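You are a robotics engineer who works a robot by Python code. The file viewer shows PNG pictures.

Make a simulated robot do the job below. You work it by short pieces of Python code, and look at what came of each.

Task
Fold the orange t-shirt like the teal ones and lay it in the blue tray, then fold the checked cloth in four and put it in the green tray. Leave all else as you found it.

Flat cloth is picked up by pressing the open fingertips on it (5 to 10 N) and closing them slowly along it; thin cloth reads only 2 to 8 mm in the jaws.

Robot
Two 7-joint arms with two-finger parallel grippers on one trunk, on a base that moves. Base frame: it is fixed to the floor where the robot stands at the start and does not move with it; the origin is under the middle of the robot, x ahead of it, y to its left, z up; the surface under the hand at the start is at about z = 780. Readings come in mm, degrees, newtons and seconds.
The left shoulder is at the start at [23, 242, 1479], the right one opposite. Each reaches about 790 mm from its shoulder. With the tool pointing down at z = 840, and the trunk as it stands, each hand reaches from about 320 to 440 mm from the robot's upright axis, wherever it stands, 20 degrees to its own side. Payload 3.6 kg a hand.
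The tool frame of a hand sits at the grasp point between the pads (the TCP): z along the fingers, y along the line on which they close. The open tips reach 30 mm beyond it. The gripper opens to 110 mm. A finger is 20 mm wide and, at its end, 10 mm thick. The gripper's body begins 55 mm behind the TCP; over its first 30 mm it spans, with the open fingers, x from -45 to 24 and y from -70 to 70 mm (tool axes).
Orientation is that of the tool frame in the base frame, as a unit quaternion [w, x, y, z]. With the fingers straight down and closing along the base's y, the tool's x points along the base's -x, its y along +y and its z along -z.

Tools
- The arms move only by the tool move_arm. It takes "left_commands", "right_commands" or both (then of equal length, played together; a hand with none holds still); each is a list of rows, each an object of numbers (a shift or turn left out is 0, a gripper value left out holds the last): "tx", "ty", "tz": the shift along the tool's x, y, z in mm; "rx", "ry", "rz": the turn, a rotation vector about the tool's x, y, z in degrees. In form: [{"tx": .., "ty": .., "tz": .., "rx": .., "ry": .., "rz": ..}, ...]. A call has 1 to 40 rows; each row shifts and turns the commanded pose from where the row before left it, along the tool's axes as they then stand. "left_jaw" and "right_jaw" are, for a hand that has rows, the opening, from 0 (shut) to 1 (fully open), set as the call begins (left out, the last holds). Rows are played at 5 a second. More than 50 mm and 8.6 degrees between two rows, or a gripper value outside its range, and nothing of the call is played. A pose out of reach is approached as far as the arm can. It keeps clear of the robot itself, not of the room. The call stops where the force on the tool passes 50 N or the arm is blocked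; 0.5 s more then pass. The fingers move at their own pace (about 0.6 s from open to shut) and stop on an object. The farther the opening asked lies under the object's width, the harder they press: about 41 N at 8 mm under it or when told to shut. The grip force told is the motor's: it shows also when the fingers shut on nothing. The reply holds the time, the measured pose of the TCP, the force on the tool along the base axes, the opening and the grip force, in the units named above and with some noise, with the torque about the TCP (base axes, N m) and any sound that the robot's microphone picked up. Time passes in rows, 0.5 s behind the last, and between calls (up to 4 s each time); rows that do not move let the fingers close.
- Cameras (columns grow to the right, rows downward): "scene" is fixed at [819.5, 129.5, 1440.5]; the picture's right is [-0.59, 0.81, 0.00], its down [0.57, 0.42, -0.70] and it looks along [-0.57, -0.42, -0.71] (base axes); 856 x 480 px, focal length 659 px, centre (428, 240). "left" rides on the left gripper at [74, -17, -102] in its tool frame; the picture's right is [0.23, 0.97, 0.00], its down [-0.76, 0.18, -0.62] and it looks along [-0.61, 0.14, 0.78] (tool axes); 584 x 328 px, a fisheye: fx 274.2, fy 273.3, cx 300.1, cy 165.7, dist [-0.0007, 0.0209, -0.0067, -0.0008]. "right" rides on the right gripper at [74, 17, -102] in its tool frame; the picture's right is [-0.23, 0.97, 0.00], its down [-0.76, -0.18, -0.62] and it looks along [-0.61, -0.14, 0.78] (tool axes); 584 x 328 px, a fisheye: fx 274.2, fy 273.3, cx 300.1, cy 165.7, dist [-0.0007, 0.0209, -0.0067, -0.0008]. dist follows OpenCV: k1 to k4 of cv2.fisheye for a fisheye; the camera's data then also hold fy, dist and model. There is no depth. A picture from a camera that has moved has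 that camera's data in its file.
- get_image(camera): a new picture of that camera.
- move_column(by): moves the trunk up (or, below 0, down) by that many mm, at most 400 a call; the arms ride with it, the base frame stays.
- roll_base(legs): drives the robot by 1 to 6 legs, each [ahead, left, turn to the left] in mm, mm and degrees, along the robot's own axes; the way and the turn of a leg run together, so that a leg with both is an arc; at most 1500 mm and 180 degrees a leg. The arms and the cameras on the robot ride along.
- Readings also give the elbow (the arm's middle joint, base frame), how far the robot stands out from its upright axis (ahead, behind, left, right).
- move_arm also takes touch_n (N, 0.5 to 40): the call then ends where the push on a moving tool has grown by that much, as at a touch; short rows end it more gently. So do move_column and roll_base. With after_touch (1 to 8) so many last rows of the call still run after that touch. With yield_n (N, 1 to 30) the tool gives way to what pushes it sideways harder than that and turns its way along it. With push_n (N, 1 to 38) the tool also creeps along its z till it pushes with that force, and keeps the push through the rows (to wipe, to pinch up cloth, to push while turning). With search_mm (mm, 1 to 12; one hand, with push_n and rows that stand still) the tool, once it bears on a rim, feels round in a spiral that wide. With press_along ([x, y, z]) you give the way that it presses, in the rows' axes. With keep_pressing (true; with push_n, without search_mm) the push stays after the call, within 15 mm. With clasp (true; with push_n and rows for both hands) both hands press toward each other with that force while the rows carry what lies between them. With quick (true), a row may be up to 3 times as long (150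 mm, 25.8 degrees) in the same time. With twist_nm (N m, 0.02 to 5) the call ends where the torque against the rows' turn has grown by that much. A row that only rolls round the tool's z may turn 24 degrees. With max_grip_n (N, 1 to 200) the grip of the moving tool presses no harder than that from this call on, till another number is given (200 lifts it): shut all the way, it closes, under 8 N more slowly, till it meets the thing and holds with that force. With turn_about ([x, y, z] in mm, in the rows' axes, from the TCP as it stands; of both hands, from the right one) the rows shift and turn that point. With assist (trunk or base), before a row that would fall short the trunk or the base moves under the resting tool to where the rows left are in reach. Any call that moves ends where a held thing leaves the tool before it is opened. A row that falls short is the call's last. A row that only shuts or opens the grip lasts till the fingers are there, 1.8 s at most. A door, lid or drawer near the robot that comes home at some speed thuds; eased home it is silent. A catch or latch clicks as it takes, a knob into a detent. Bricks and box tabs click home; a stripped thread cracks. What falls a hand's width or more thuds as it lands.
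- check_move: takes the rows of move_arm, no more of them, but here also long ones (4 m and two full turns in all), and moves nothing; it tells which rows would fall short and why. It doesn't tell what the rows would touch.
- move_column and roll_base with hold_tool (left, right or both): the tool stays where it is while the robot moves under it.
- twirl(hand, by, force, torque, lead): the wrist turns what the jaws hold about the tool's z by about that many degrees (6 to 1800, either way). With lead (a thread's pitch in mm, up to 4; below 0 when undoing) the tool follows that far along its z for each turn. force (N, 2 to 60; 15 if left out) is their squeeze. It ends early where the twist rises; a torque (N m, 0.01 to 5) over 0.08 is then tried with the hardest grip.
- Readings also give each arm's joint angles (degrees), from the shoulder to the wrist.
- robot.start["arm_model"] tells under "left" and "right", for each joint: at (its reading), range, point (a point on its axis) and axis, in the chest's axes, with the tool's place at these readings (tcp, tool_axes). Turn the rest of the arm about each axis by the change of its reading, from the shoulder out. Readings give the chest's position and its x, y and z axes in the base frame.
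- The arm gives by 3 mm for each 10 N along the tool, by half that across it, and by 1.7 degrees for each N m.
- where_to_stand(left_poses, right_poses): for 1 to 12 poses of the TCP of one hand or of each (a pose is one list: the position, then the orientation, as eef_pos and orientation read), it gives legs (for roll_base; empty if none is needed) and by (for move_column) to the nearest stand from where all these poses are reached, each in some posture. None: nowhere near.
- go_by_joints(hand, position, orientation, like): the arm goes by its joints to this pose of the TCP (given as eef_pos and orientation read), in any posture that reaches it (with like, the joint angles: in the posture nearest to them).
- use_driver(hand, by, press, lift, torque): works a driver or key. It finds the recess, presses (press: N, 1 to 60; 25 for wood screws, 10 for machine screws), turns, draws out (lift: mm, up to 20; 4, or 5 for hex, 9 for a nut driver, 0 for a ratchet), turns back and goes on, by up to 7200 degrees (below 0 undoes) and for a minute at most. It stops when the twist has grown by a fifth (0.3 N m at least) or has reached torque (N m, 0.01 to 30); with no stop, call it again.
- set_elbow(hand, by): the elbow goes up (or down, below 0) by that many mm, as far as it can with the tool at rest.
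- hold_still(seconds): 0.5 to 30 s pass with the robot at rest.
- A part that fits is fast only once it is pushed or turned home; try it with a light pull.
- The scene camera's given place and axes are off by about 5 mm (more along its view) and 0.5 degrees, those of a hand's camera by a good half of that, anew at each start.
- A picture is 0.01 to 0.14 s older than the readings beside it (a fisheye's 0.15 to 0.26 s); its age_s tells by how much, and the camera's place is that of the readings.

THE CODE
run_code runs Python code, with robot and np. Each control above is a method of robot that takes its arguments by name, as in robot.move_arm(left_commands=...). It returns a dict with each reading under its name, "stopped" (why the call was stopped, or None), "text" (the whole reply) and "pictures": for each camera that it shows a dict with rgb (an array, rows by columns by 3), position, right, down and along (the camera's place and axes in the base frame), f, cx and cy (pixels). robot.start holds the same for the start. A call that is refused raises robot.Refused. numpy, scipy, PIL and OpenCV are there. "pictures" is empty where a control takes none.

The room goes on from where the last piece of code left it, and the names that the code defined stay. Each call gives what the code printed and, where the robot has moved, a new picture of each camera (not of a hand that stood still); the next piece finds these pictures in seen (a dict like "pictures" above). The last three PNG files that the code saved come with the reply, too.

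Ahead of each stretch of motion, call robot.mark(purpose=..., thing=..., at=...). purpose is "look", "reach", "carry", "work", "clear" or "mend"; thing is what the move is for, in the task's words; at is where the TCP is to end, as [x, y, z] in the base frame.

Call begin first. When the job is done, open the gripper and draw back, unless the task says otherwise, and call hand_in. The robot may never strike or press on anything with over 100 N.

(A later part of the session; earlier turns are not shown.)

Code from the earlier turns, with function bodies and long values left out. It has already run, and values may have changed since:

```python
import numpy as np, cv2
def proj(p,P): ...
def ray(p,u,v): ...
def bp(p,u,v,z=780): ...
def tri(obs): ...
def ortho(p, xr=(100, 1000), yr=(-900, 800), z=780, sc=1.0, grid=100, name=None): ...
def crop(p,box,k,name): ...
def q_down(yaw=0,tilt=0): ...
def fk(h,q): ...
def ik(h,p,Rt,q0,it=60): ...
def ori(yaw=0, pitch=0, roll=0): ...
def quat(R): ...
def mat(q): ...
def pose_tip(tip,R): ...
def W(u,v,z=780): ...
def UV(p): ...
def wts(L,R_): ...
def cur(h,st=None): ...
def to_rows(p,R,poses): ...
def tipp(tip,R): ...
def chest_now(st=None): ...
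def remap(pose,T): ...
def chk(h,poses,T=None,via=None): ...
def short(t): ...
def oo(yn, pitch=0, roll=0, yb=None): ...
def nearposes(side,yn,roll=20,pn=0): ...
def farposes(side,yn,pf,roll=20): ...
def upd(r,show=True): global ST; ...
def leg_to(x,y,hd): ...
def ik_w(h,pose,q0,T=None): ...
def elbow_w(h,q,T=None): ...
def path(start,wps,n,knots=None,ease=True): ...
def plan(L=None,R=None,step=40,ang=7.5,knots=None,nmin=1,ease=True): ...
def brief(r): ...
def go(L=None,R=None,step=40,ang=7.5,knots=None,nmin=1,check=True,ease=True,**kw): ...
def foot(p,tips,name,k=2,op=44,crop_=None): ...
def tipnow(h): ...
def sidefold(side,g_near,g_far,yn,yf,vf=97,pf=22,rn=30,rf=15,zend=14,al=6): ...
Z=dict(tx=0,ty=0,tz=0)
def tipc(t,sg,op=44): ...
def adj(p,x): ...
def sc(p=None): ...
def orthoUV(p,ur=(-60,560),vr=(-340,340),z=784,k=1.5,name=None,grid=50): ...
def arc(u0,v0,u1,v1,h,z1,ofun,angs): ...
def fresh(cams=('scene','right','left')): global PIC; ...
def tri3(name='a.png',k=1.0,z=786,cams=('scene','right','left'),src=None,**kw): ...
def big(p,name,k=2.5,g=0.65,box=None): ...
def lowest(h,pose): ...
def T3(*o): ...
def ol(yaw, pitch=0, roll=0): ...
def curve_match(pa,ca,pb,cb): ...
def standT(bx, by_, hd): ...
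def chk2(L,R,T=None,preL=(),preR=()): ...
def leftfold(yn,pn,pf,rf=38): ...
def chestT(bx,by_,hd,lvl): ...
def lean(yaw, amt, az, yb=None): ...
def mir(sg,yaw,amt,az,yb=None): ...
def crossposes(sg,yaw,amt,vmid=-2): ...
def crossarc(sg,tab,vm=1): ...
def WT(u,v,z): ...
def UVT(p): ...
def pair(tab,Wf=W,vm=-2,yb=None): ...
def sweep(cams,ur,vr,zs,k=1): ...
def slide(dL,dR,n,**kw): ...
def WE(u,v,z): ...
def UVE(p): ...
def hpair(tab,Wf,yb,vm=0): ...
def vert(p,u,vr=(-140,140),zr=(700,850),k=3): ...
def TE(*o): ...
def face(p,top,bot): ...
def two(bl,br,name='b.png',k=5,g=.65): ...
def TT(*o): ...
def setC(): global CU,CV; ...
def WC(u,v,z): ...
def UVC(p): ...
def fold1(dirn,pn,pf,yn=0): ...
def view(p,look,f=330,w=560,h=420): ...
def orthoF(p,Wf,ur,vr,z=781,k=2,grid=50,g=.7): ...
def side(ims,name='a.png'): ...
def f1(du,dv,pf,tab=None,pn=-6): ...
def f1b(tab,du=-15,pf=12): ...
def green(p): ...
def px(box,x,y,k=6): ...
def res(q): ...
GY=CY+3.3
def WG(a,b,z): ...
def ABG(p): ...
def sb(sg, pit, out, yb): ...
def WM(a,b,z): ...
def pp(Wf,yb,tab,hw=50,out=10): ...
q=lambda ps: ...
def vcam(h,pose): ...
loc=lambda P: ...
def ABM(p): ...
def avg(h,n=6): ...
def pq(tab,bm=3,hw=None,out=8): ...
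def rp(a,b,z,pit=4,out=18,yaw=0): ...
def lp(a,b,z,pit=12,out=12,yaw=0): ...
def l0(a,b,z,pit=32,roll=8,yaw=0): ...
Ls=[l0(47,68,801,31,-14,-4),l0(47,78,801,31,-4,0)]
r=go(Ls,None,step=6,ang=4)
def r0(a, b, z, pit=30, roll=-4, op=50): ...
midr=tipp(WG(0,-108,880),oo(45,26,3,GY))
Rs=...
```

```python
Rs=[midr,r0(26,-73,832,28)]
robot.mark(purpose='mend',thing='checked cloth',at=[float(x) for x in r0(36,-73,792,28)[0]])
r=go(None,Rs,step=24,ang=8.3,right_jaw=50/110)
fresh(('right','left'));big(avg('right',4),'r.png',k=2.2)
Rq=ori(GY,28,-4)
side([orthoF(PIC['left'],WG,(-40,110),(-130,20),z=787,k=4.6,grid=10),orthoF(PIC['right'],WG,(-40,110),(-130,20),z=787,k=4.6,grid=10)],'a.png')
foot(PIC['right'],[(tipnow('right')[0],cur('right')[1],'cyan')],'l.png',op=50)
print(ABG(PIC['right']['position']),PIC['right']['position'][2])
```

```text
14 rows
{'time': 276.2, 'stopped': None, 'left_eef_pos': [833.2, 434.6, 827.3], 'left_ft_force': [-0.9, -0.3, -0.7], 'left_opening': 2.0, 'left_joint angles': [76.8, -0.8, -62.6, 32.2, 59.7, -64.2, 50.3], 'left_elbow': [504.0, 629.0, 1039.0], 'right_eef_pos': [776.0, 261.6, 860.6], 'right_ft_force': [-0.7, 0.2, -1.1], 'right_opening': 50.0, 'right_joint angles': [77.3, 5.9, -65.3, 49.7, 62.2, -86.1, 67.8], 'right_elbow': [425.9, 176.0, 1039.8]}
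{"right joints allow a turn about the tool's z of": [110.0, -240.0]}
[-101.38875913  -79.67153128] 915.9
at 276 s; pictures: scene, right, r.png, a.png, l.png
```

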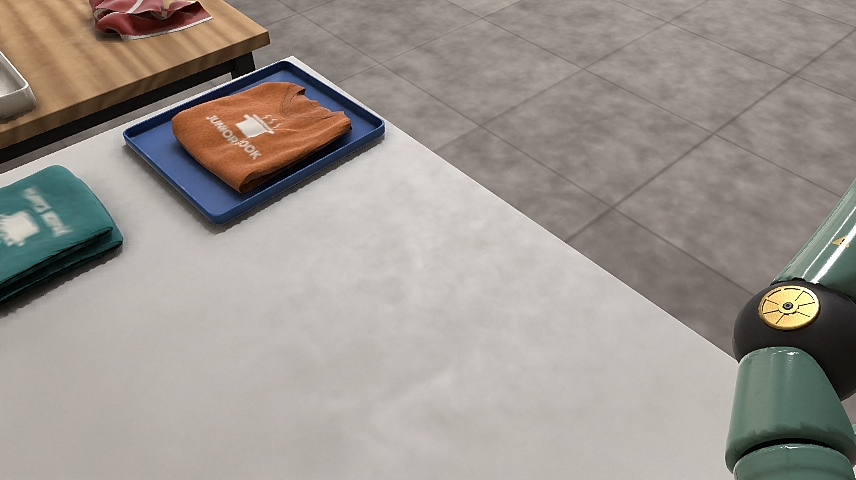

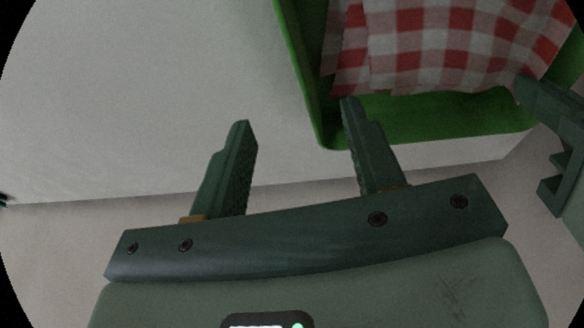

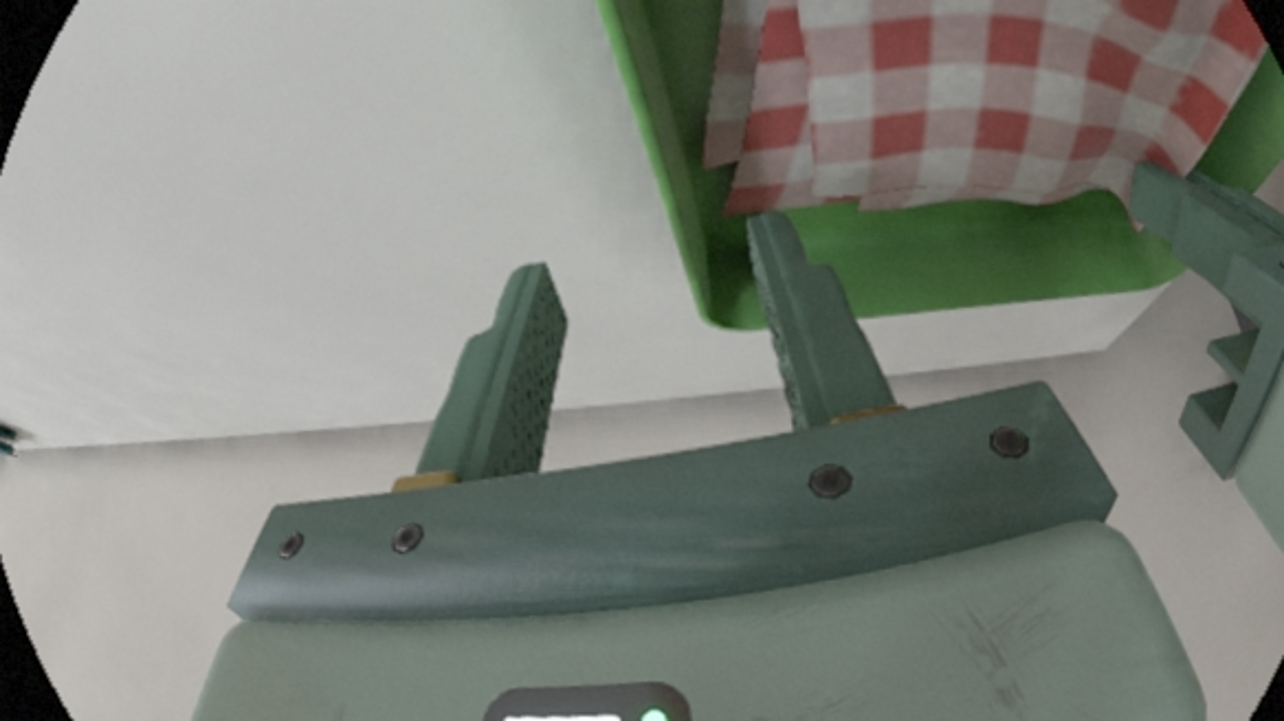

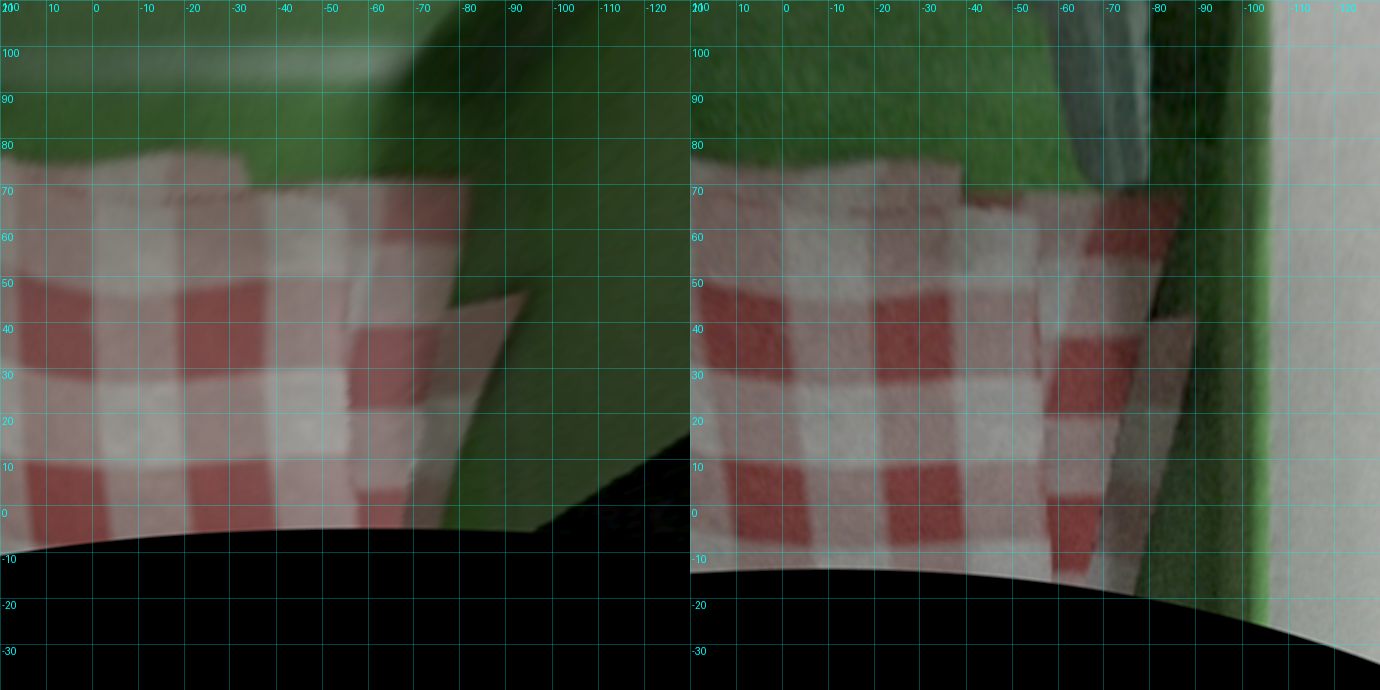

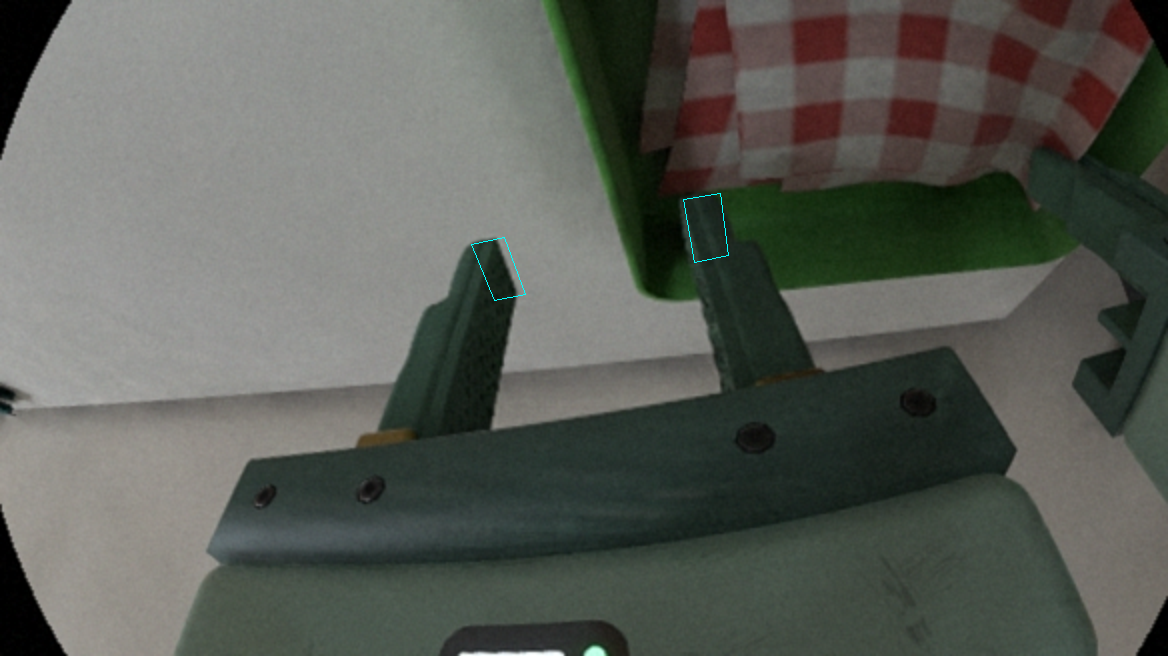

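```python
robot.mark(purpose='mend',thing='checked cloth',at=[float(x) for x in r0(35,-78.5,792,28)[0]])
r=go(None,[r0(32,-78,799,28)],step=12)
r=upd(robot.move_arm(right_commands=[Z]*6,push_n=4.5),False);brief(r)
t,Rr_=tipnow('right');ti=t+30*Rr_[:,1];print(ABG(ti),ti[2])
fresh(('right','left'));big(avg('right',4),'r.png',k=2.2);big(PIC['left'],'l.png',k=2.2)
```

```text
4 rows
{'time': 277.4, 'stopped': None, 'left_eef_pos': [833.2, 434.9, 827.3], 'left_ft_force': [-1.2, -0.2, -0.6], 'left_opening': 2.0, 'left_joint angles': [76.8, -0.8, -62.6, 32.2, 59.7, -64.2, 50.3], 'left_elbow': [504.0, 629.0, 1039.0], 'right_eef_pos': [780.2, 256.0, 828.4], 'right_ft_force': [-0.6, 0.1, -1.2], 'right_opening': 50.0, 'right_joint angles': [75.9, 3.7, -66.4, 42.6, 58.7, -78.6, 63.5], 'right_elbow': [425.2, 188.8, 1032.9]}
{"right joints allow a turn about the tool's z of": [140.0, -240.0]}
{'time': 278.9, 'stopped': None, 'left_eef_pos': [833.0, 435.0, 827.5], 'left_ft_force': [-1.0, -0.1, -0.6], 'left_opening': 2.0, 'left_joint angles': [76.8, -0.8, -62.6, 32.1, 59.7, -64.1, 50.3], 'left_elbow': [504.0, 629.0, 1039.0], 'right_eef_pos': [785.3, 254.3, 819.7], 'right_ft_force': [-1.3, -0.2, 1.6], 'right_opening': 50.0, 'right_joint angles': [76.2, 1.6, -66.5, 37.2, 57.9, -74.7, 60.3], 'right_elbow': [427.0, 200.0, 1035.1]}
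{'left_mean force': [-1.02, -0.19, -0.55], 'right_mean force': [-0.49, 0.08, -0.66], "right joints allow a turn about the tool's z of": [120.0, -230.0]}
[ 36.66629388 -78.46416339] 791.0982485141773
at 279 s; pictures: scene, right, r.png, l.png
```

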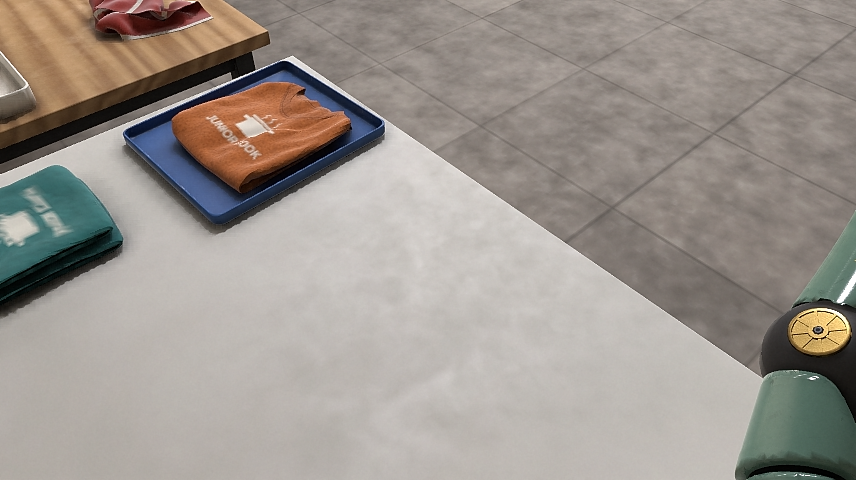

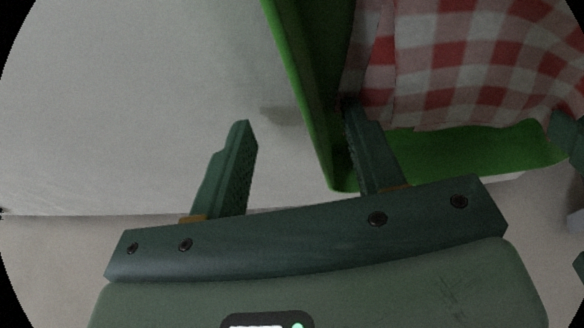

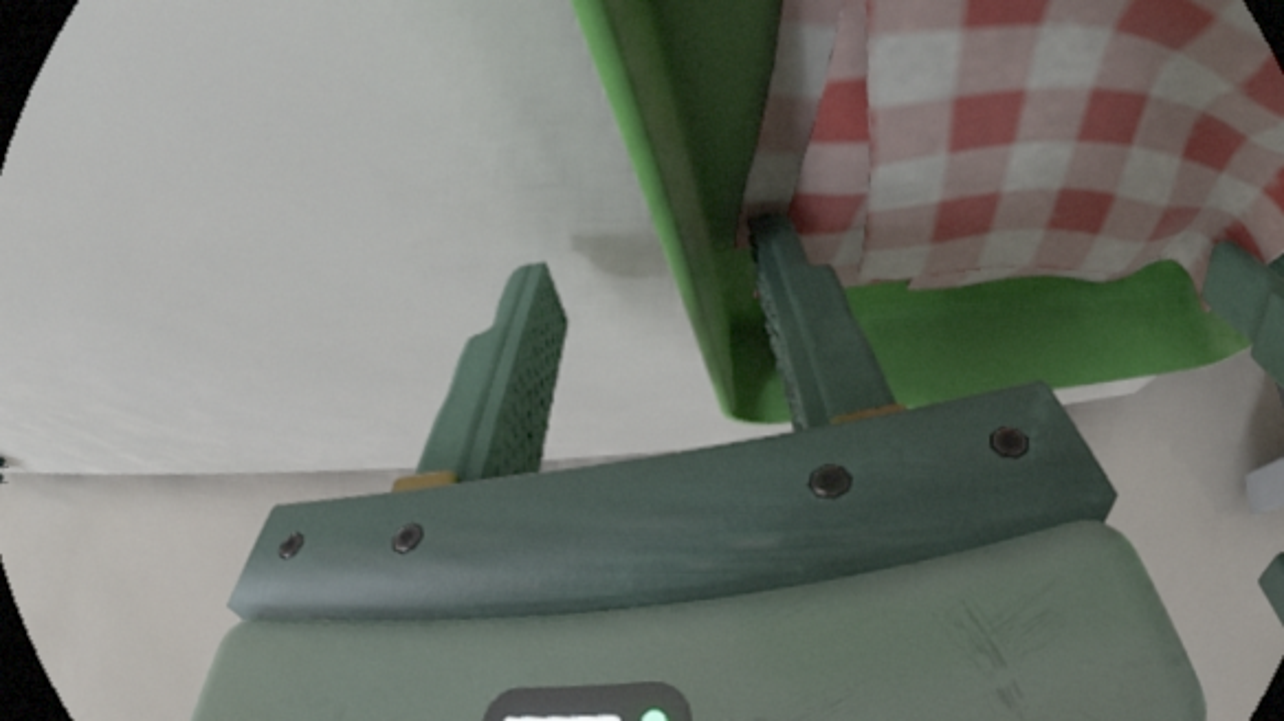

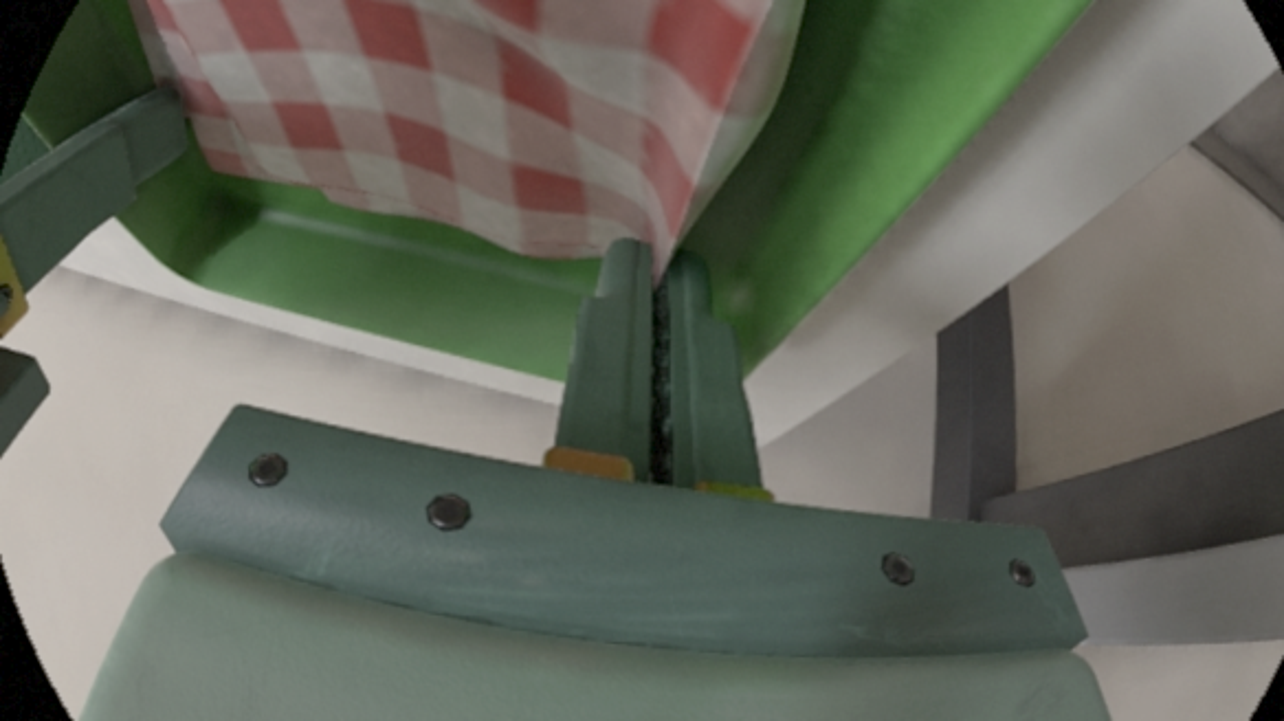

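```python
Ls=[l0(44,49,801,31,-20,-11)]
robot.mark(purpose='mend',thing='checked cloth',at=[float(x) for x in Ls[-1][0]])
r=go(Ls,None,step=6,ang=4)
fresh(('right','left'));big(avg('right',4),'r.png',k=4,box=(290,0,584,200));big(PIC['left'],'l.png',k=2.2)
side([orthoF(PIC['left'],WG,(-20,110),(-110,110),z=788,k=3.2,grid=10),orthoF(PIC['right'],WG,(-20,110),(-110,110),z=788,k=3.2,grid=10)],'a.png')
```

```text
6 rows
{'time': 280.5, 'stopped': None, 'left_eef_pos': [827.8, 415.8, 824.9], 'left_ft_force': [-0.4, 0.0, 0.2], 'left_opening': 2.0, 'left_joint angles': [75.6, -1.2, -51.0, 24.9, 76.9, -57.5, 21.7], 'left_elbow': [503.8, 630.0, 1038.1], 'right_eef_pos': [785.4, 254.0, 819.6], 'right_ft_force': [-1.1, 0.3, 1.9], 'right_opening': 50.0, 'right_joint angles': [76.2, 1.7, -66.5, 37.3, 57.9, -74.7, 60.3], 'right_elbow': [426.8, 200.2, 1034.0]}
{"left joints allow a turn about the tool's z of": [190.0, -150.0]}
at 280 s; pictures: scene, left, r.png, l.png, a.png
```

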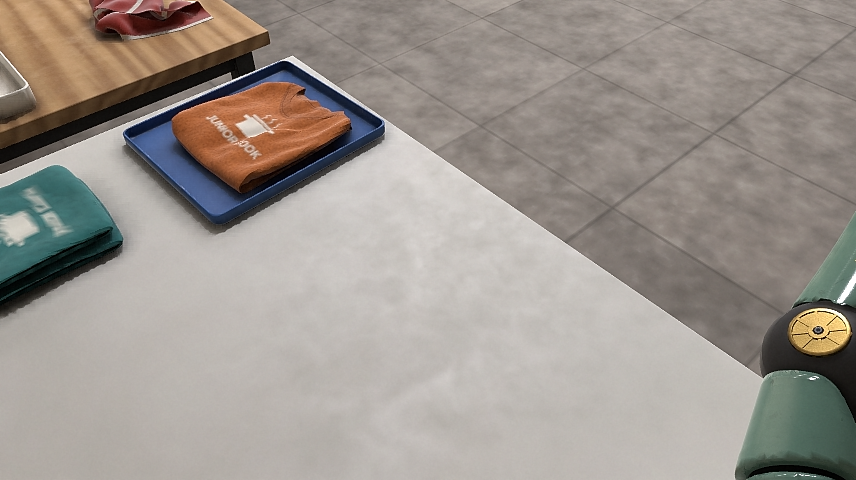

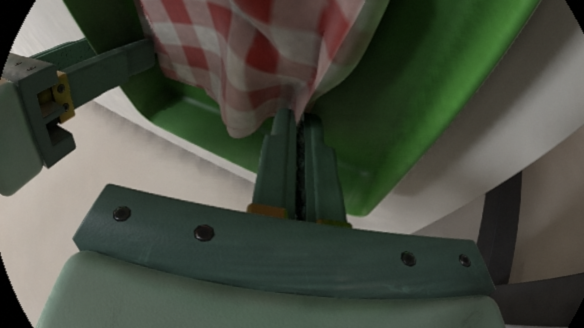

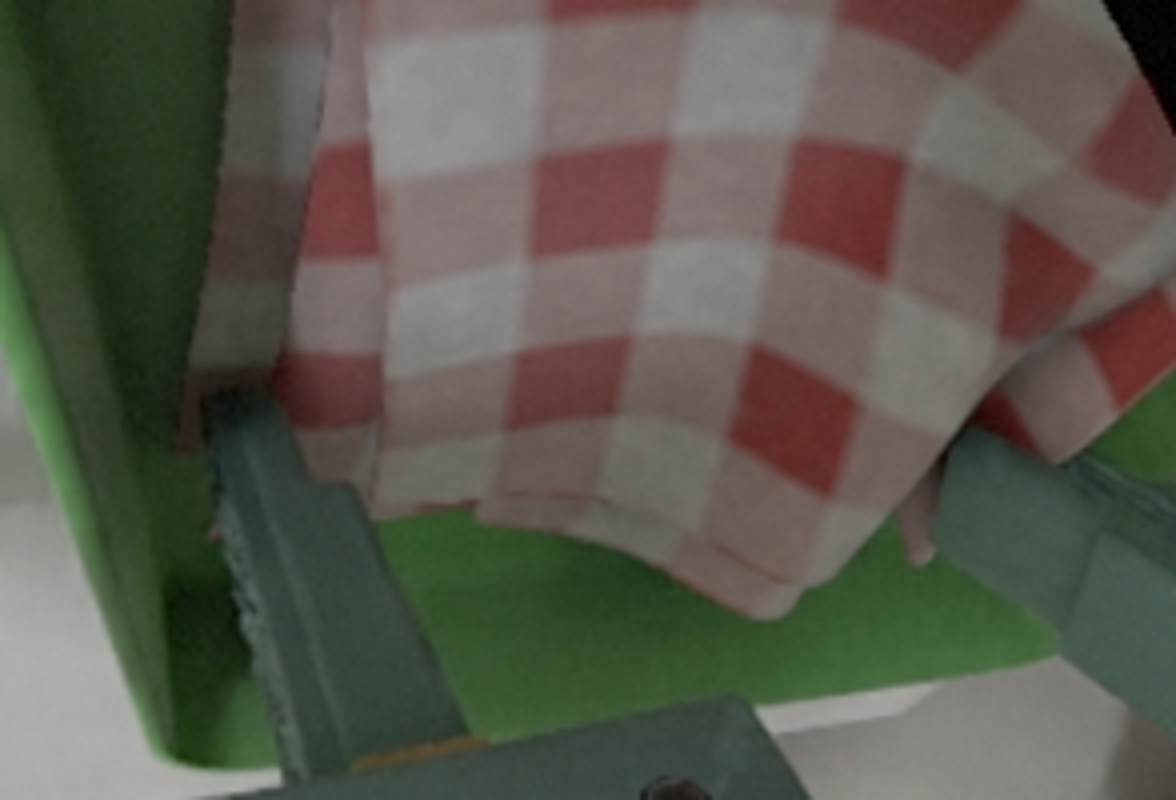

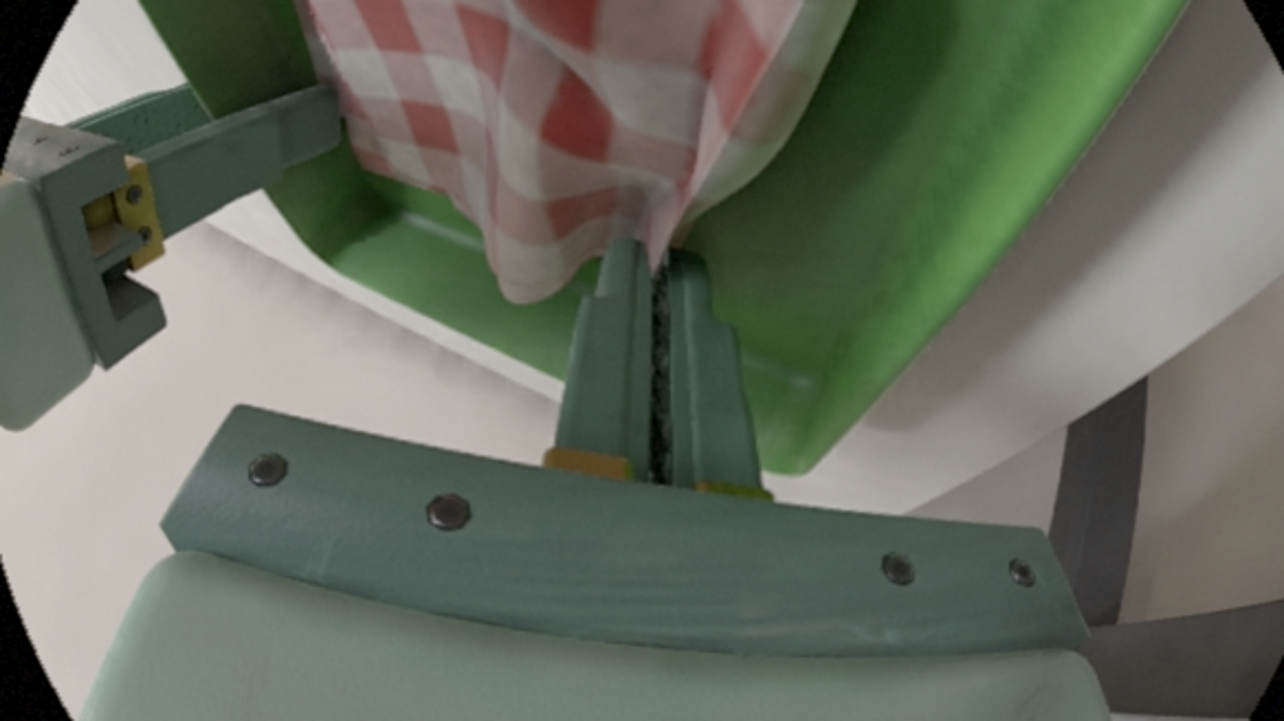

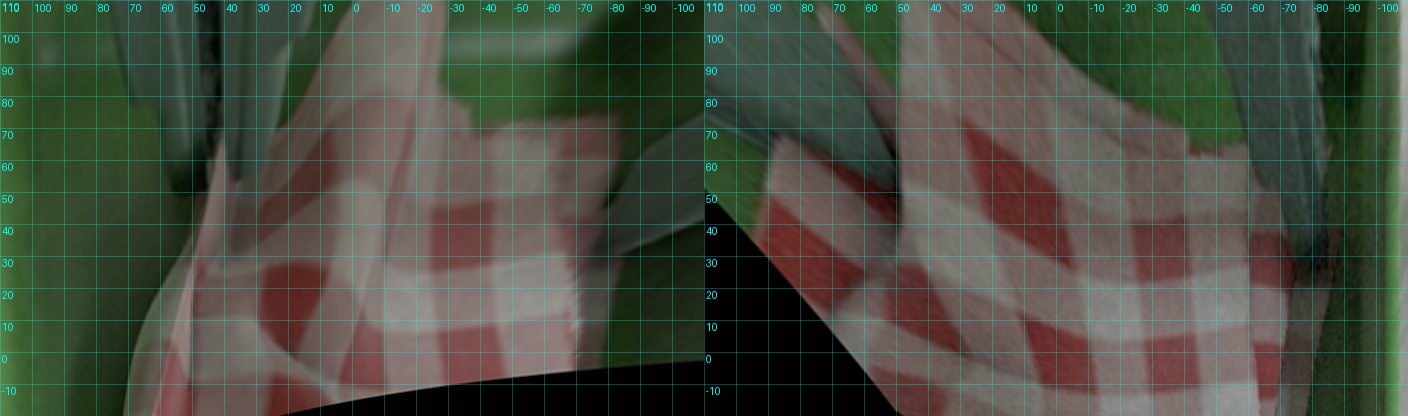

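```python
def r1(a,b,z,pit=28,roll=25,yaw=0): return tipp(WG(a,b,z),ori(GY+yaw,pit,roll))
def boxpts(pose):
    p,R_=pose;return np.array([p+R_@np.array([x,y,z]) for x in(-45,24) for y in(-70,70) for z in(-55,-85)])
for rl,rr in[(-20,25),(-30,22),(-33,25),(-33,30)]:
    Lq=l0(44,49,802,31,rl,-11)
    Rs=[r0(30,-76,828,28),r1(38,-20,832,28,rr*.8),r1(44,15,815,28,rr),r1(45,13,803,28,rr),r1(42,-52,801,28,8)]
    print(rl,rr,chk2([Lq]*5,Rs),round(lowest('left',Lq)),round(lowest('right',Rs[3])),round(min(ABG(q)[1] for q in boxpts(Lq))),round(max(ABG(q)[1] for q in boxpts(Rs[3]))))
    for nm,P in(('L',boxpts(Lq)),('R',boxpts(Rs[3]))):
        q=P[P[:,2].argmin()];print('   ',nm,np.round(ABG(q)),round(q[2]))
```

```text
-20 25 OK 835 831 17 49
    L [ -3. 146.] 835
    R [-16. -77.] 831
-30 22 r r4 the arm is stretched 9.0 819 836 31 54
    L [ -2. 150.] 819
    R [-16. -76.] 836
-33 25 l r1 the arm is stretched 2.0 815 831 36 49
    L [ -2. 151.] 815
    R [-16. -77.] 831
-33 30 l r1 the arm is stretched 2.0 815 823 36 42
    L [ -2. 151.] 815
    R [-16. -80.] 823
at 280 s; pictures: scene
```

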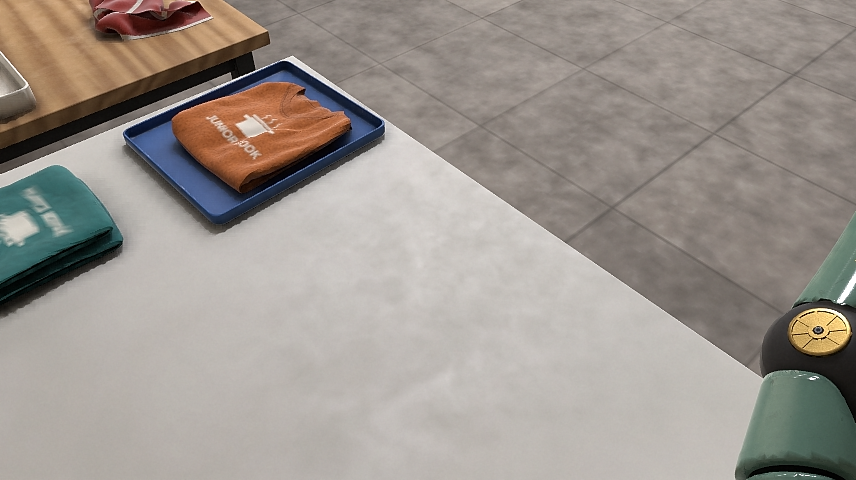

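```python
def toolray(h,x,y):
    p=PIC[h];p0,R0=cur(h);P=bp(p,x,y,700.) ;c=np.array(p['position']);d=P-c
    if d@np.array(p['along'])<0:d=-d
    return R0.T@(c-p0),R0.T@(d/np.linalg.norm(d))
for h,pts in(('left',[(107,184),(474,241),(74,238),(494,289)]),('right',[(125,230),(475,174),(104,275),(508,225)])):
    for x,y in pts:
        c,d=toolray(h,x,y);print(h,(x,y),'at x=24',np.round(c+d*(24-c[0])/d[0]),' at z=-55',np.round(c+d*(-55-c[2])/d[2]))
for rl in(-24,-28):
  for pit in(28,31):
    Lq=l0(44,49,802,32,rl,-11)
    Rs=[r0(30,-60,830,pit,0,110),r0(40,4,832,pit,2,110),r0(45,10,812,pit,2,110),r0(45,9,800,pit,2,110),r0(42,-58,799,pit,0,110)]
    print(rl,pit,chk2([Lq]*5,Rs),round(lowest('left',Lq)),round(lowest('right',Rs[3])),round(min(ABG(q)[1] for q in boxpts(Lq))),round(max(ABG(q)[1] for q in boxpts(Rs[3]))))
```

```text
left (107, 184) at x=24 [ 24. -56. -60.]  at z=-55 [ 18. -61. -55.]
left (474, 241) at x=24 [ 24.  50. -60.]  at z=-55 [ 18.  59. -55.]
left (74, 238) at x=24 [ 24. -56. -77.]  at z=-55 [-21. -91. -55.]
left (494, 289) at x=24 [ 24.  50. -78.]  at z=-55 [-23. 114. -55.]
right (125, 230) at x=24 [ 24. -54. -56.]  at z=-55 [ 23. -55. -55.]
right (475, 174) at x=24 [ 24.  53. -56.]  at z=-55 [ 23.  54. -55.]
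right (104, 275) at x=24 [ 24. -54. -74.]  at z=-55 [  -9. -101.  -55.]
right (508, 225) at x=24 [ 24.  53. -74.]  at z=-55 [ -7.  76. -55.]
-24 28 OK 828 852 22 17
-24 31 OK 828 845 22 17
-28 28 OK 822 852 28 17
-28 31 OK 822 845 28 17
at 280 s; pictures: scene
```

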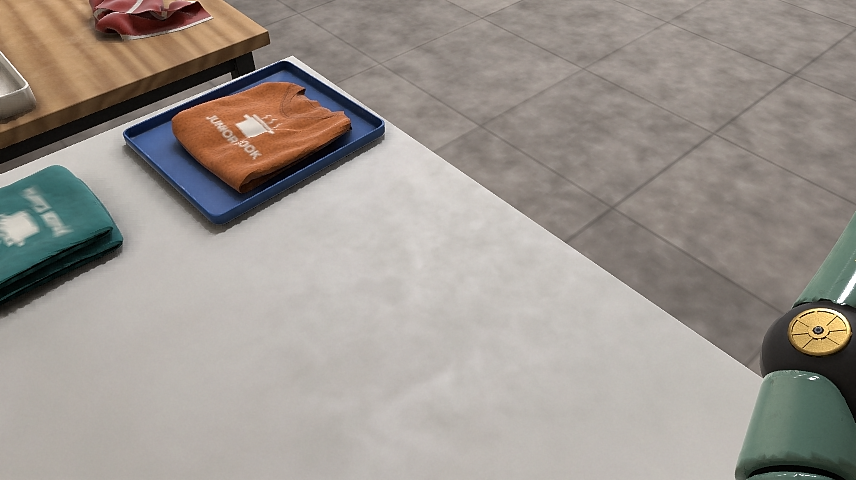

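```python
robot.mark(purpose='mend',thing='checked cloth',at=[float(x) for x in r0(45,12,803,29,2,110)[0]])
r=go(None,[r0(33,-76,822,28)],step=14)
r=go(None,[r0(40,-10,833,29,2,110),r0(45,12,822,29,2,110)],step=16,right_jaw=1)
fresh(('right','left'));big(avg('right',4),'r.png',k=2.2);big(PIC['left'],'l.png',k=2.2)
t,Rr_=tipnow('right');ti=t+60*Rr_[:,1];print(ABG(ti),ti[2])
```

```text
3 rows
{'time': 281.4, 'stopped': None, 'left_eef_pos': [827.4, 415.8, 824.7], 'left_ft_force': [-0.4, 0.1, -0.3], 'left_opening': 2.0, 'left_joint angles': [75.4, -0.9, -51.2, 25.8, 76.6, -57.7, 22.5], 'left_elbow': [503.9, 631.9, 1037.1], 'right_eef_pos': [782.4, 256.9, 850.0], 'right_ft_force': [-0.7, 0.2, -1.5], 'right_opening': 50.0, 'right_joint angles': [77.1, 4.2, -64.7, 44.8, 59.9, -82.4, 64.4], 'right_elbow': [427.1, 186.1, 1039.0]}
{"right joints allow a turn about the tool's z of": [140.0, -240.0]}
5 rows
{'time': 282.8, 'stopped': None, 'left_eef_pos': [827.5, 415.9, 824.7], 'left_ft_force': [-0.3, 0.1, -0.2], 'left_opening': 2.0, 'left_joint angles': [75.4, -0.9, -51.3, 25.8, 76.6, -57.7, 22.5], 'left_elbow': [503.9, 631.9, 1037.1], 'right_eef_pos': [804.4, 309.3, 845.6], 'right_ft_force': [-0.5, 0.1, -1.5], 'right_opening': 110.0, 'right_joint angles': [79.9, -6.8, -62.9, 27.1, 58.7, -69.8, 57.1], 'right_elbow': [437.0, 244.1, 1056.9]}
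{"right joints allow a turn about the tool's z of": [120.0, -230.0]}
[43.95604134 12.39332713] 821.6595722739509
at 283 s; pictures: scene, right, r.png, l.png
```

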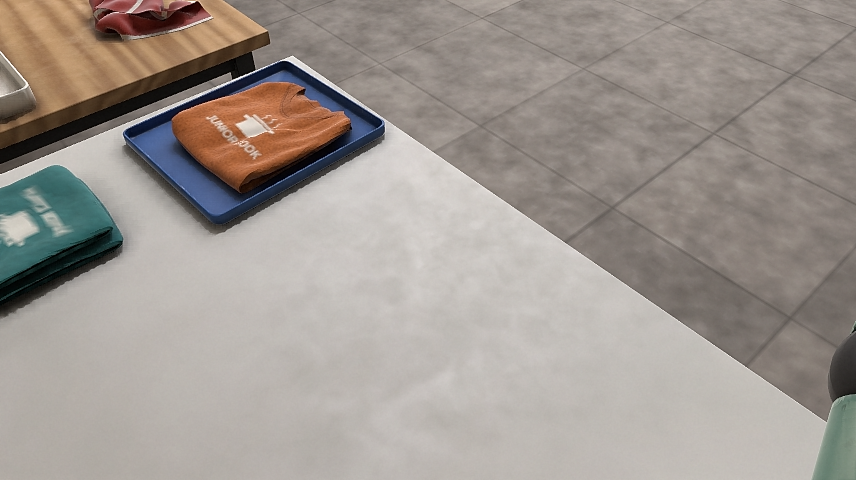

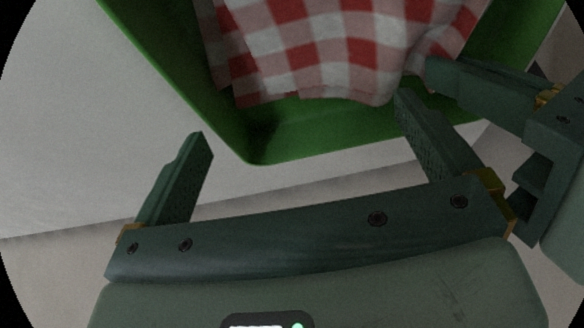

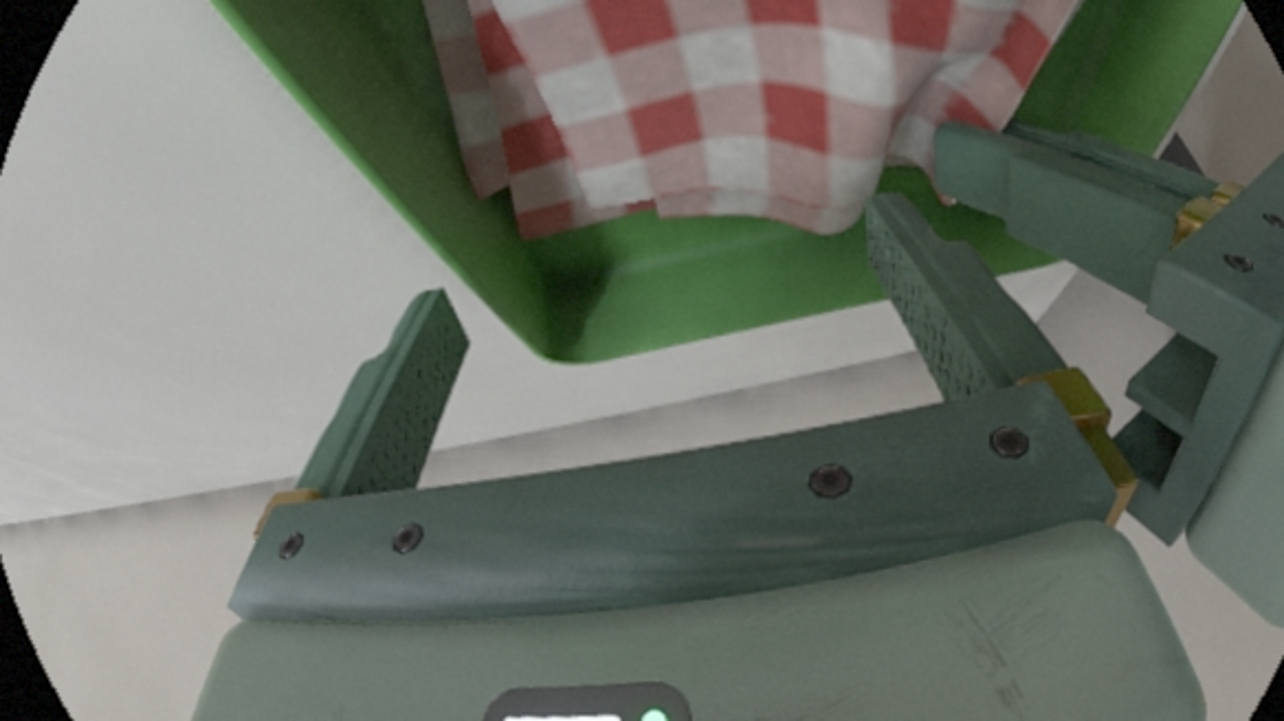

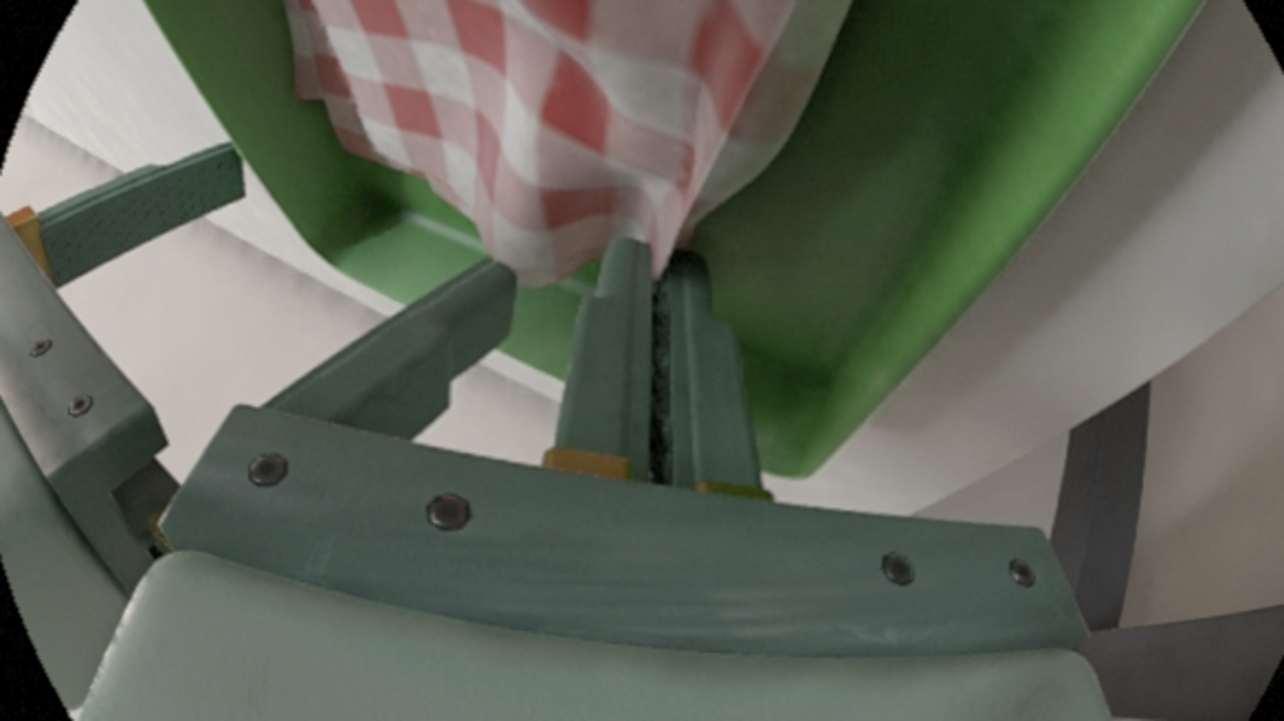

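```python
Rs=[r0(45,11,808,29,2,110),r0(45,5,800,29,2,110),r0(44,-20,798.5,29,1,110),r0(42,-60,798,29,0,110),r0(38,-68,812,29,0,110),r0(28,-70,836,28,0,110)]
robot.mark(purpose='mend',thing='checked cloth',at=[float(x) for x in Rs[3][0]])
r=go(None,Rs,step=9,touch_n=5)
fresh(('right','left'));big(avg('right',4),'r.png',k=2.2);big(PIC['left'],'l.png',k=2.2)
t,Rr_=tipnow('right');ti=t+60*Rr_[:,1];print(ABG(ti),ti[2])
side([orthoF(PIC['left'],WG,(-20,110),(-110,110),z=788,k=3.2,grid=10),orthoF(PIC['right'],WG,(-20,110),(-110,110),z=788,k=3.2,grid=10)],'a.png')
```

```text
20 rows
{'time': 288.6, 'stopped': None, 'left_eef_pos': [827.5, 415.8, 824.6], 'left_ft_force': [0.0, 0.1, -0.3], 'left_opening': 2.0, 'left_joint angles': [75.4, -0.8, -51.3, 26.1, 76.6, -57.8, 22.7], 'left_elbow': [504.1, 632.1, 1035.8], 'right_eef_pos': [772.6, 232.7, 862.8], 'right_ft_force': [-0.6, 0.2, -1.2], 'right_opening': 110.0, 'right_joint angles': [75.4, 11.9, -62.3, 55.4, 63.8, -84.0, 65.1], 'right_elbow': [415.0, 144.9, 1032.0]}
{"right joints allow a turn about the tool's z of": [140.0, -240.0]}
[ 28.4078861  -70.11159468] 836.3305409336992
at 289 s; pictures: scene, right, r.png, l.png, a.png
```

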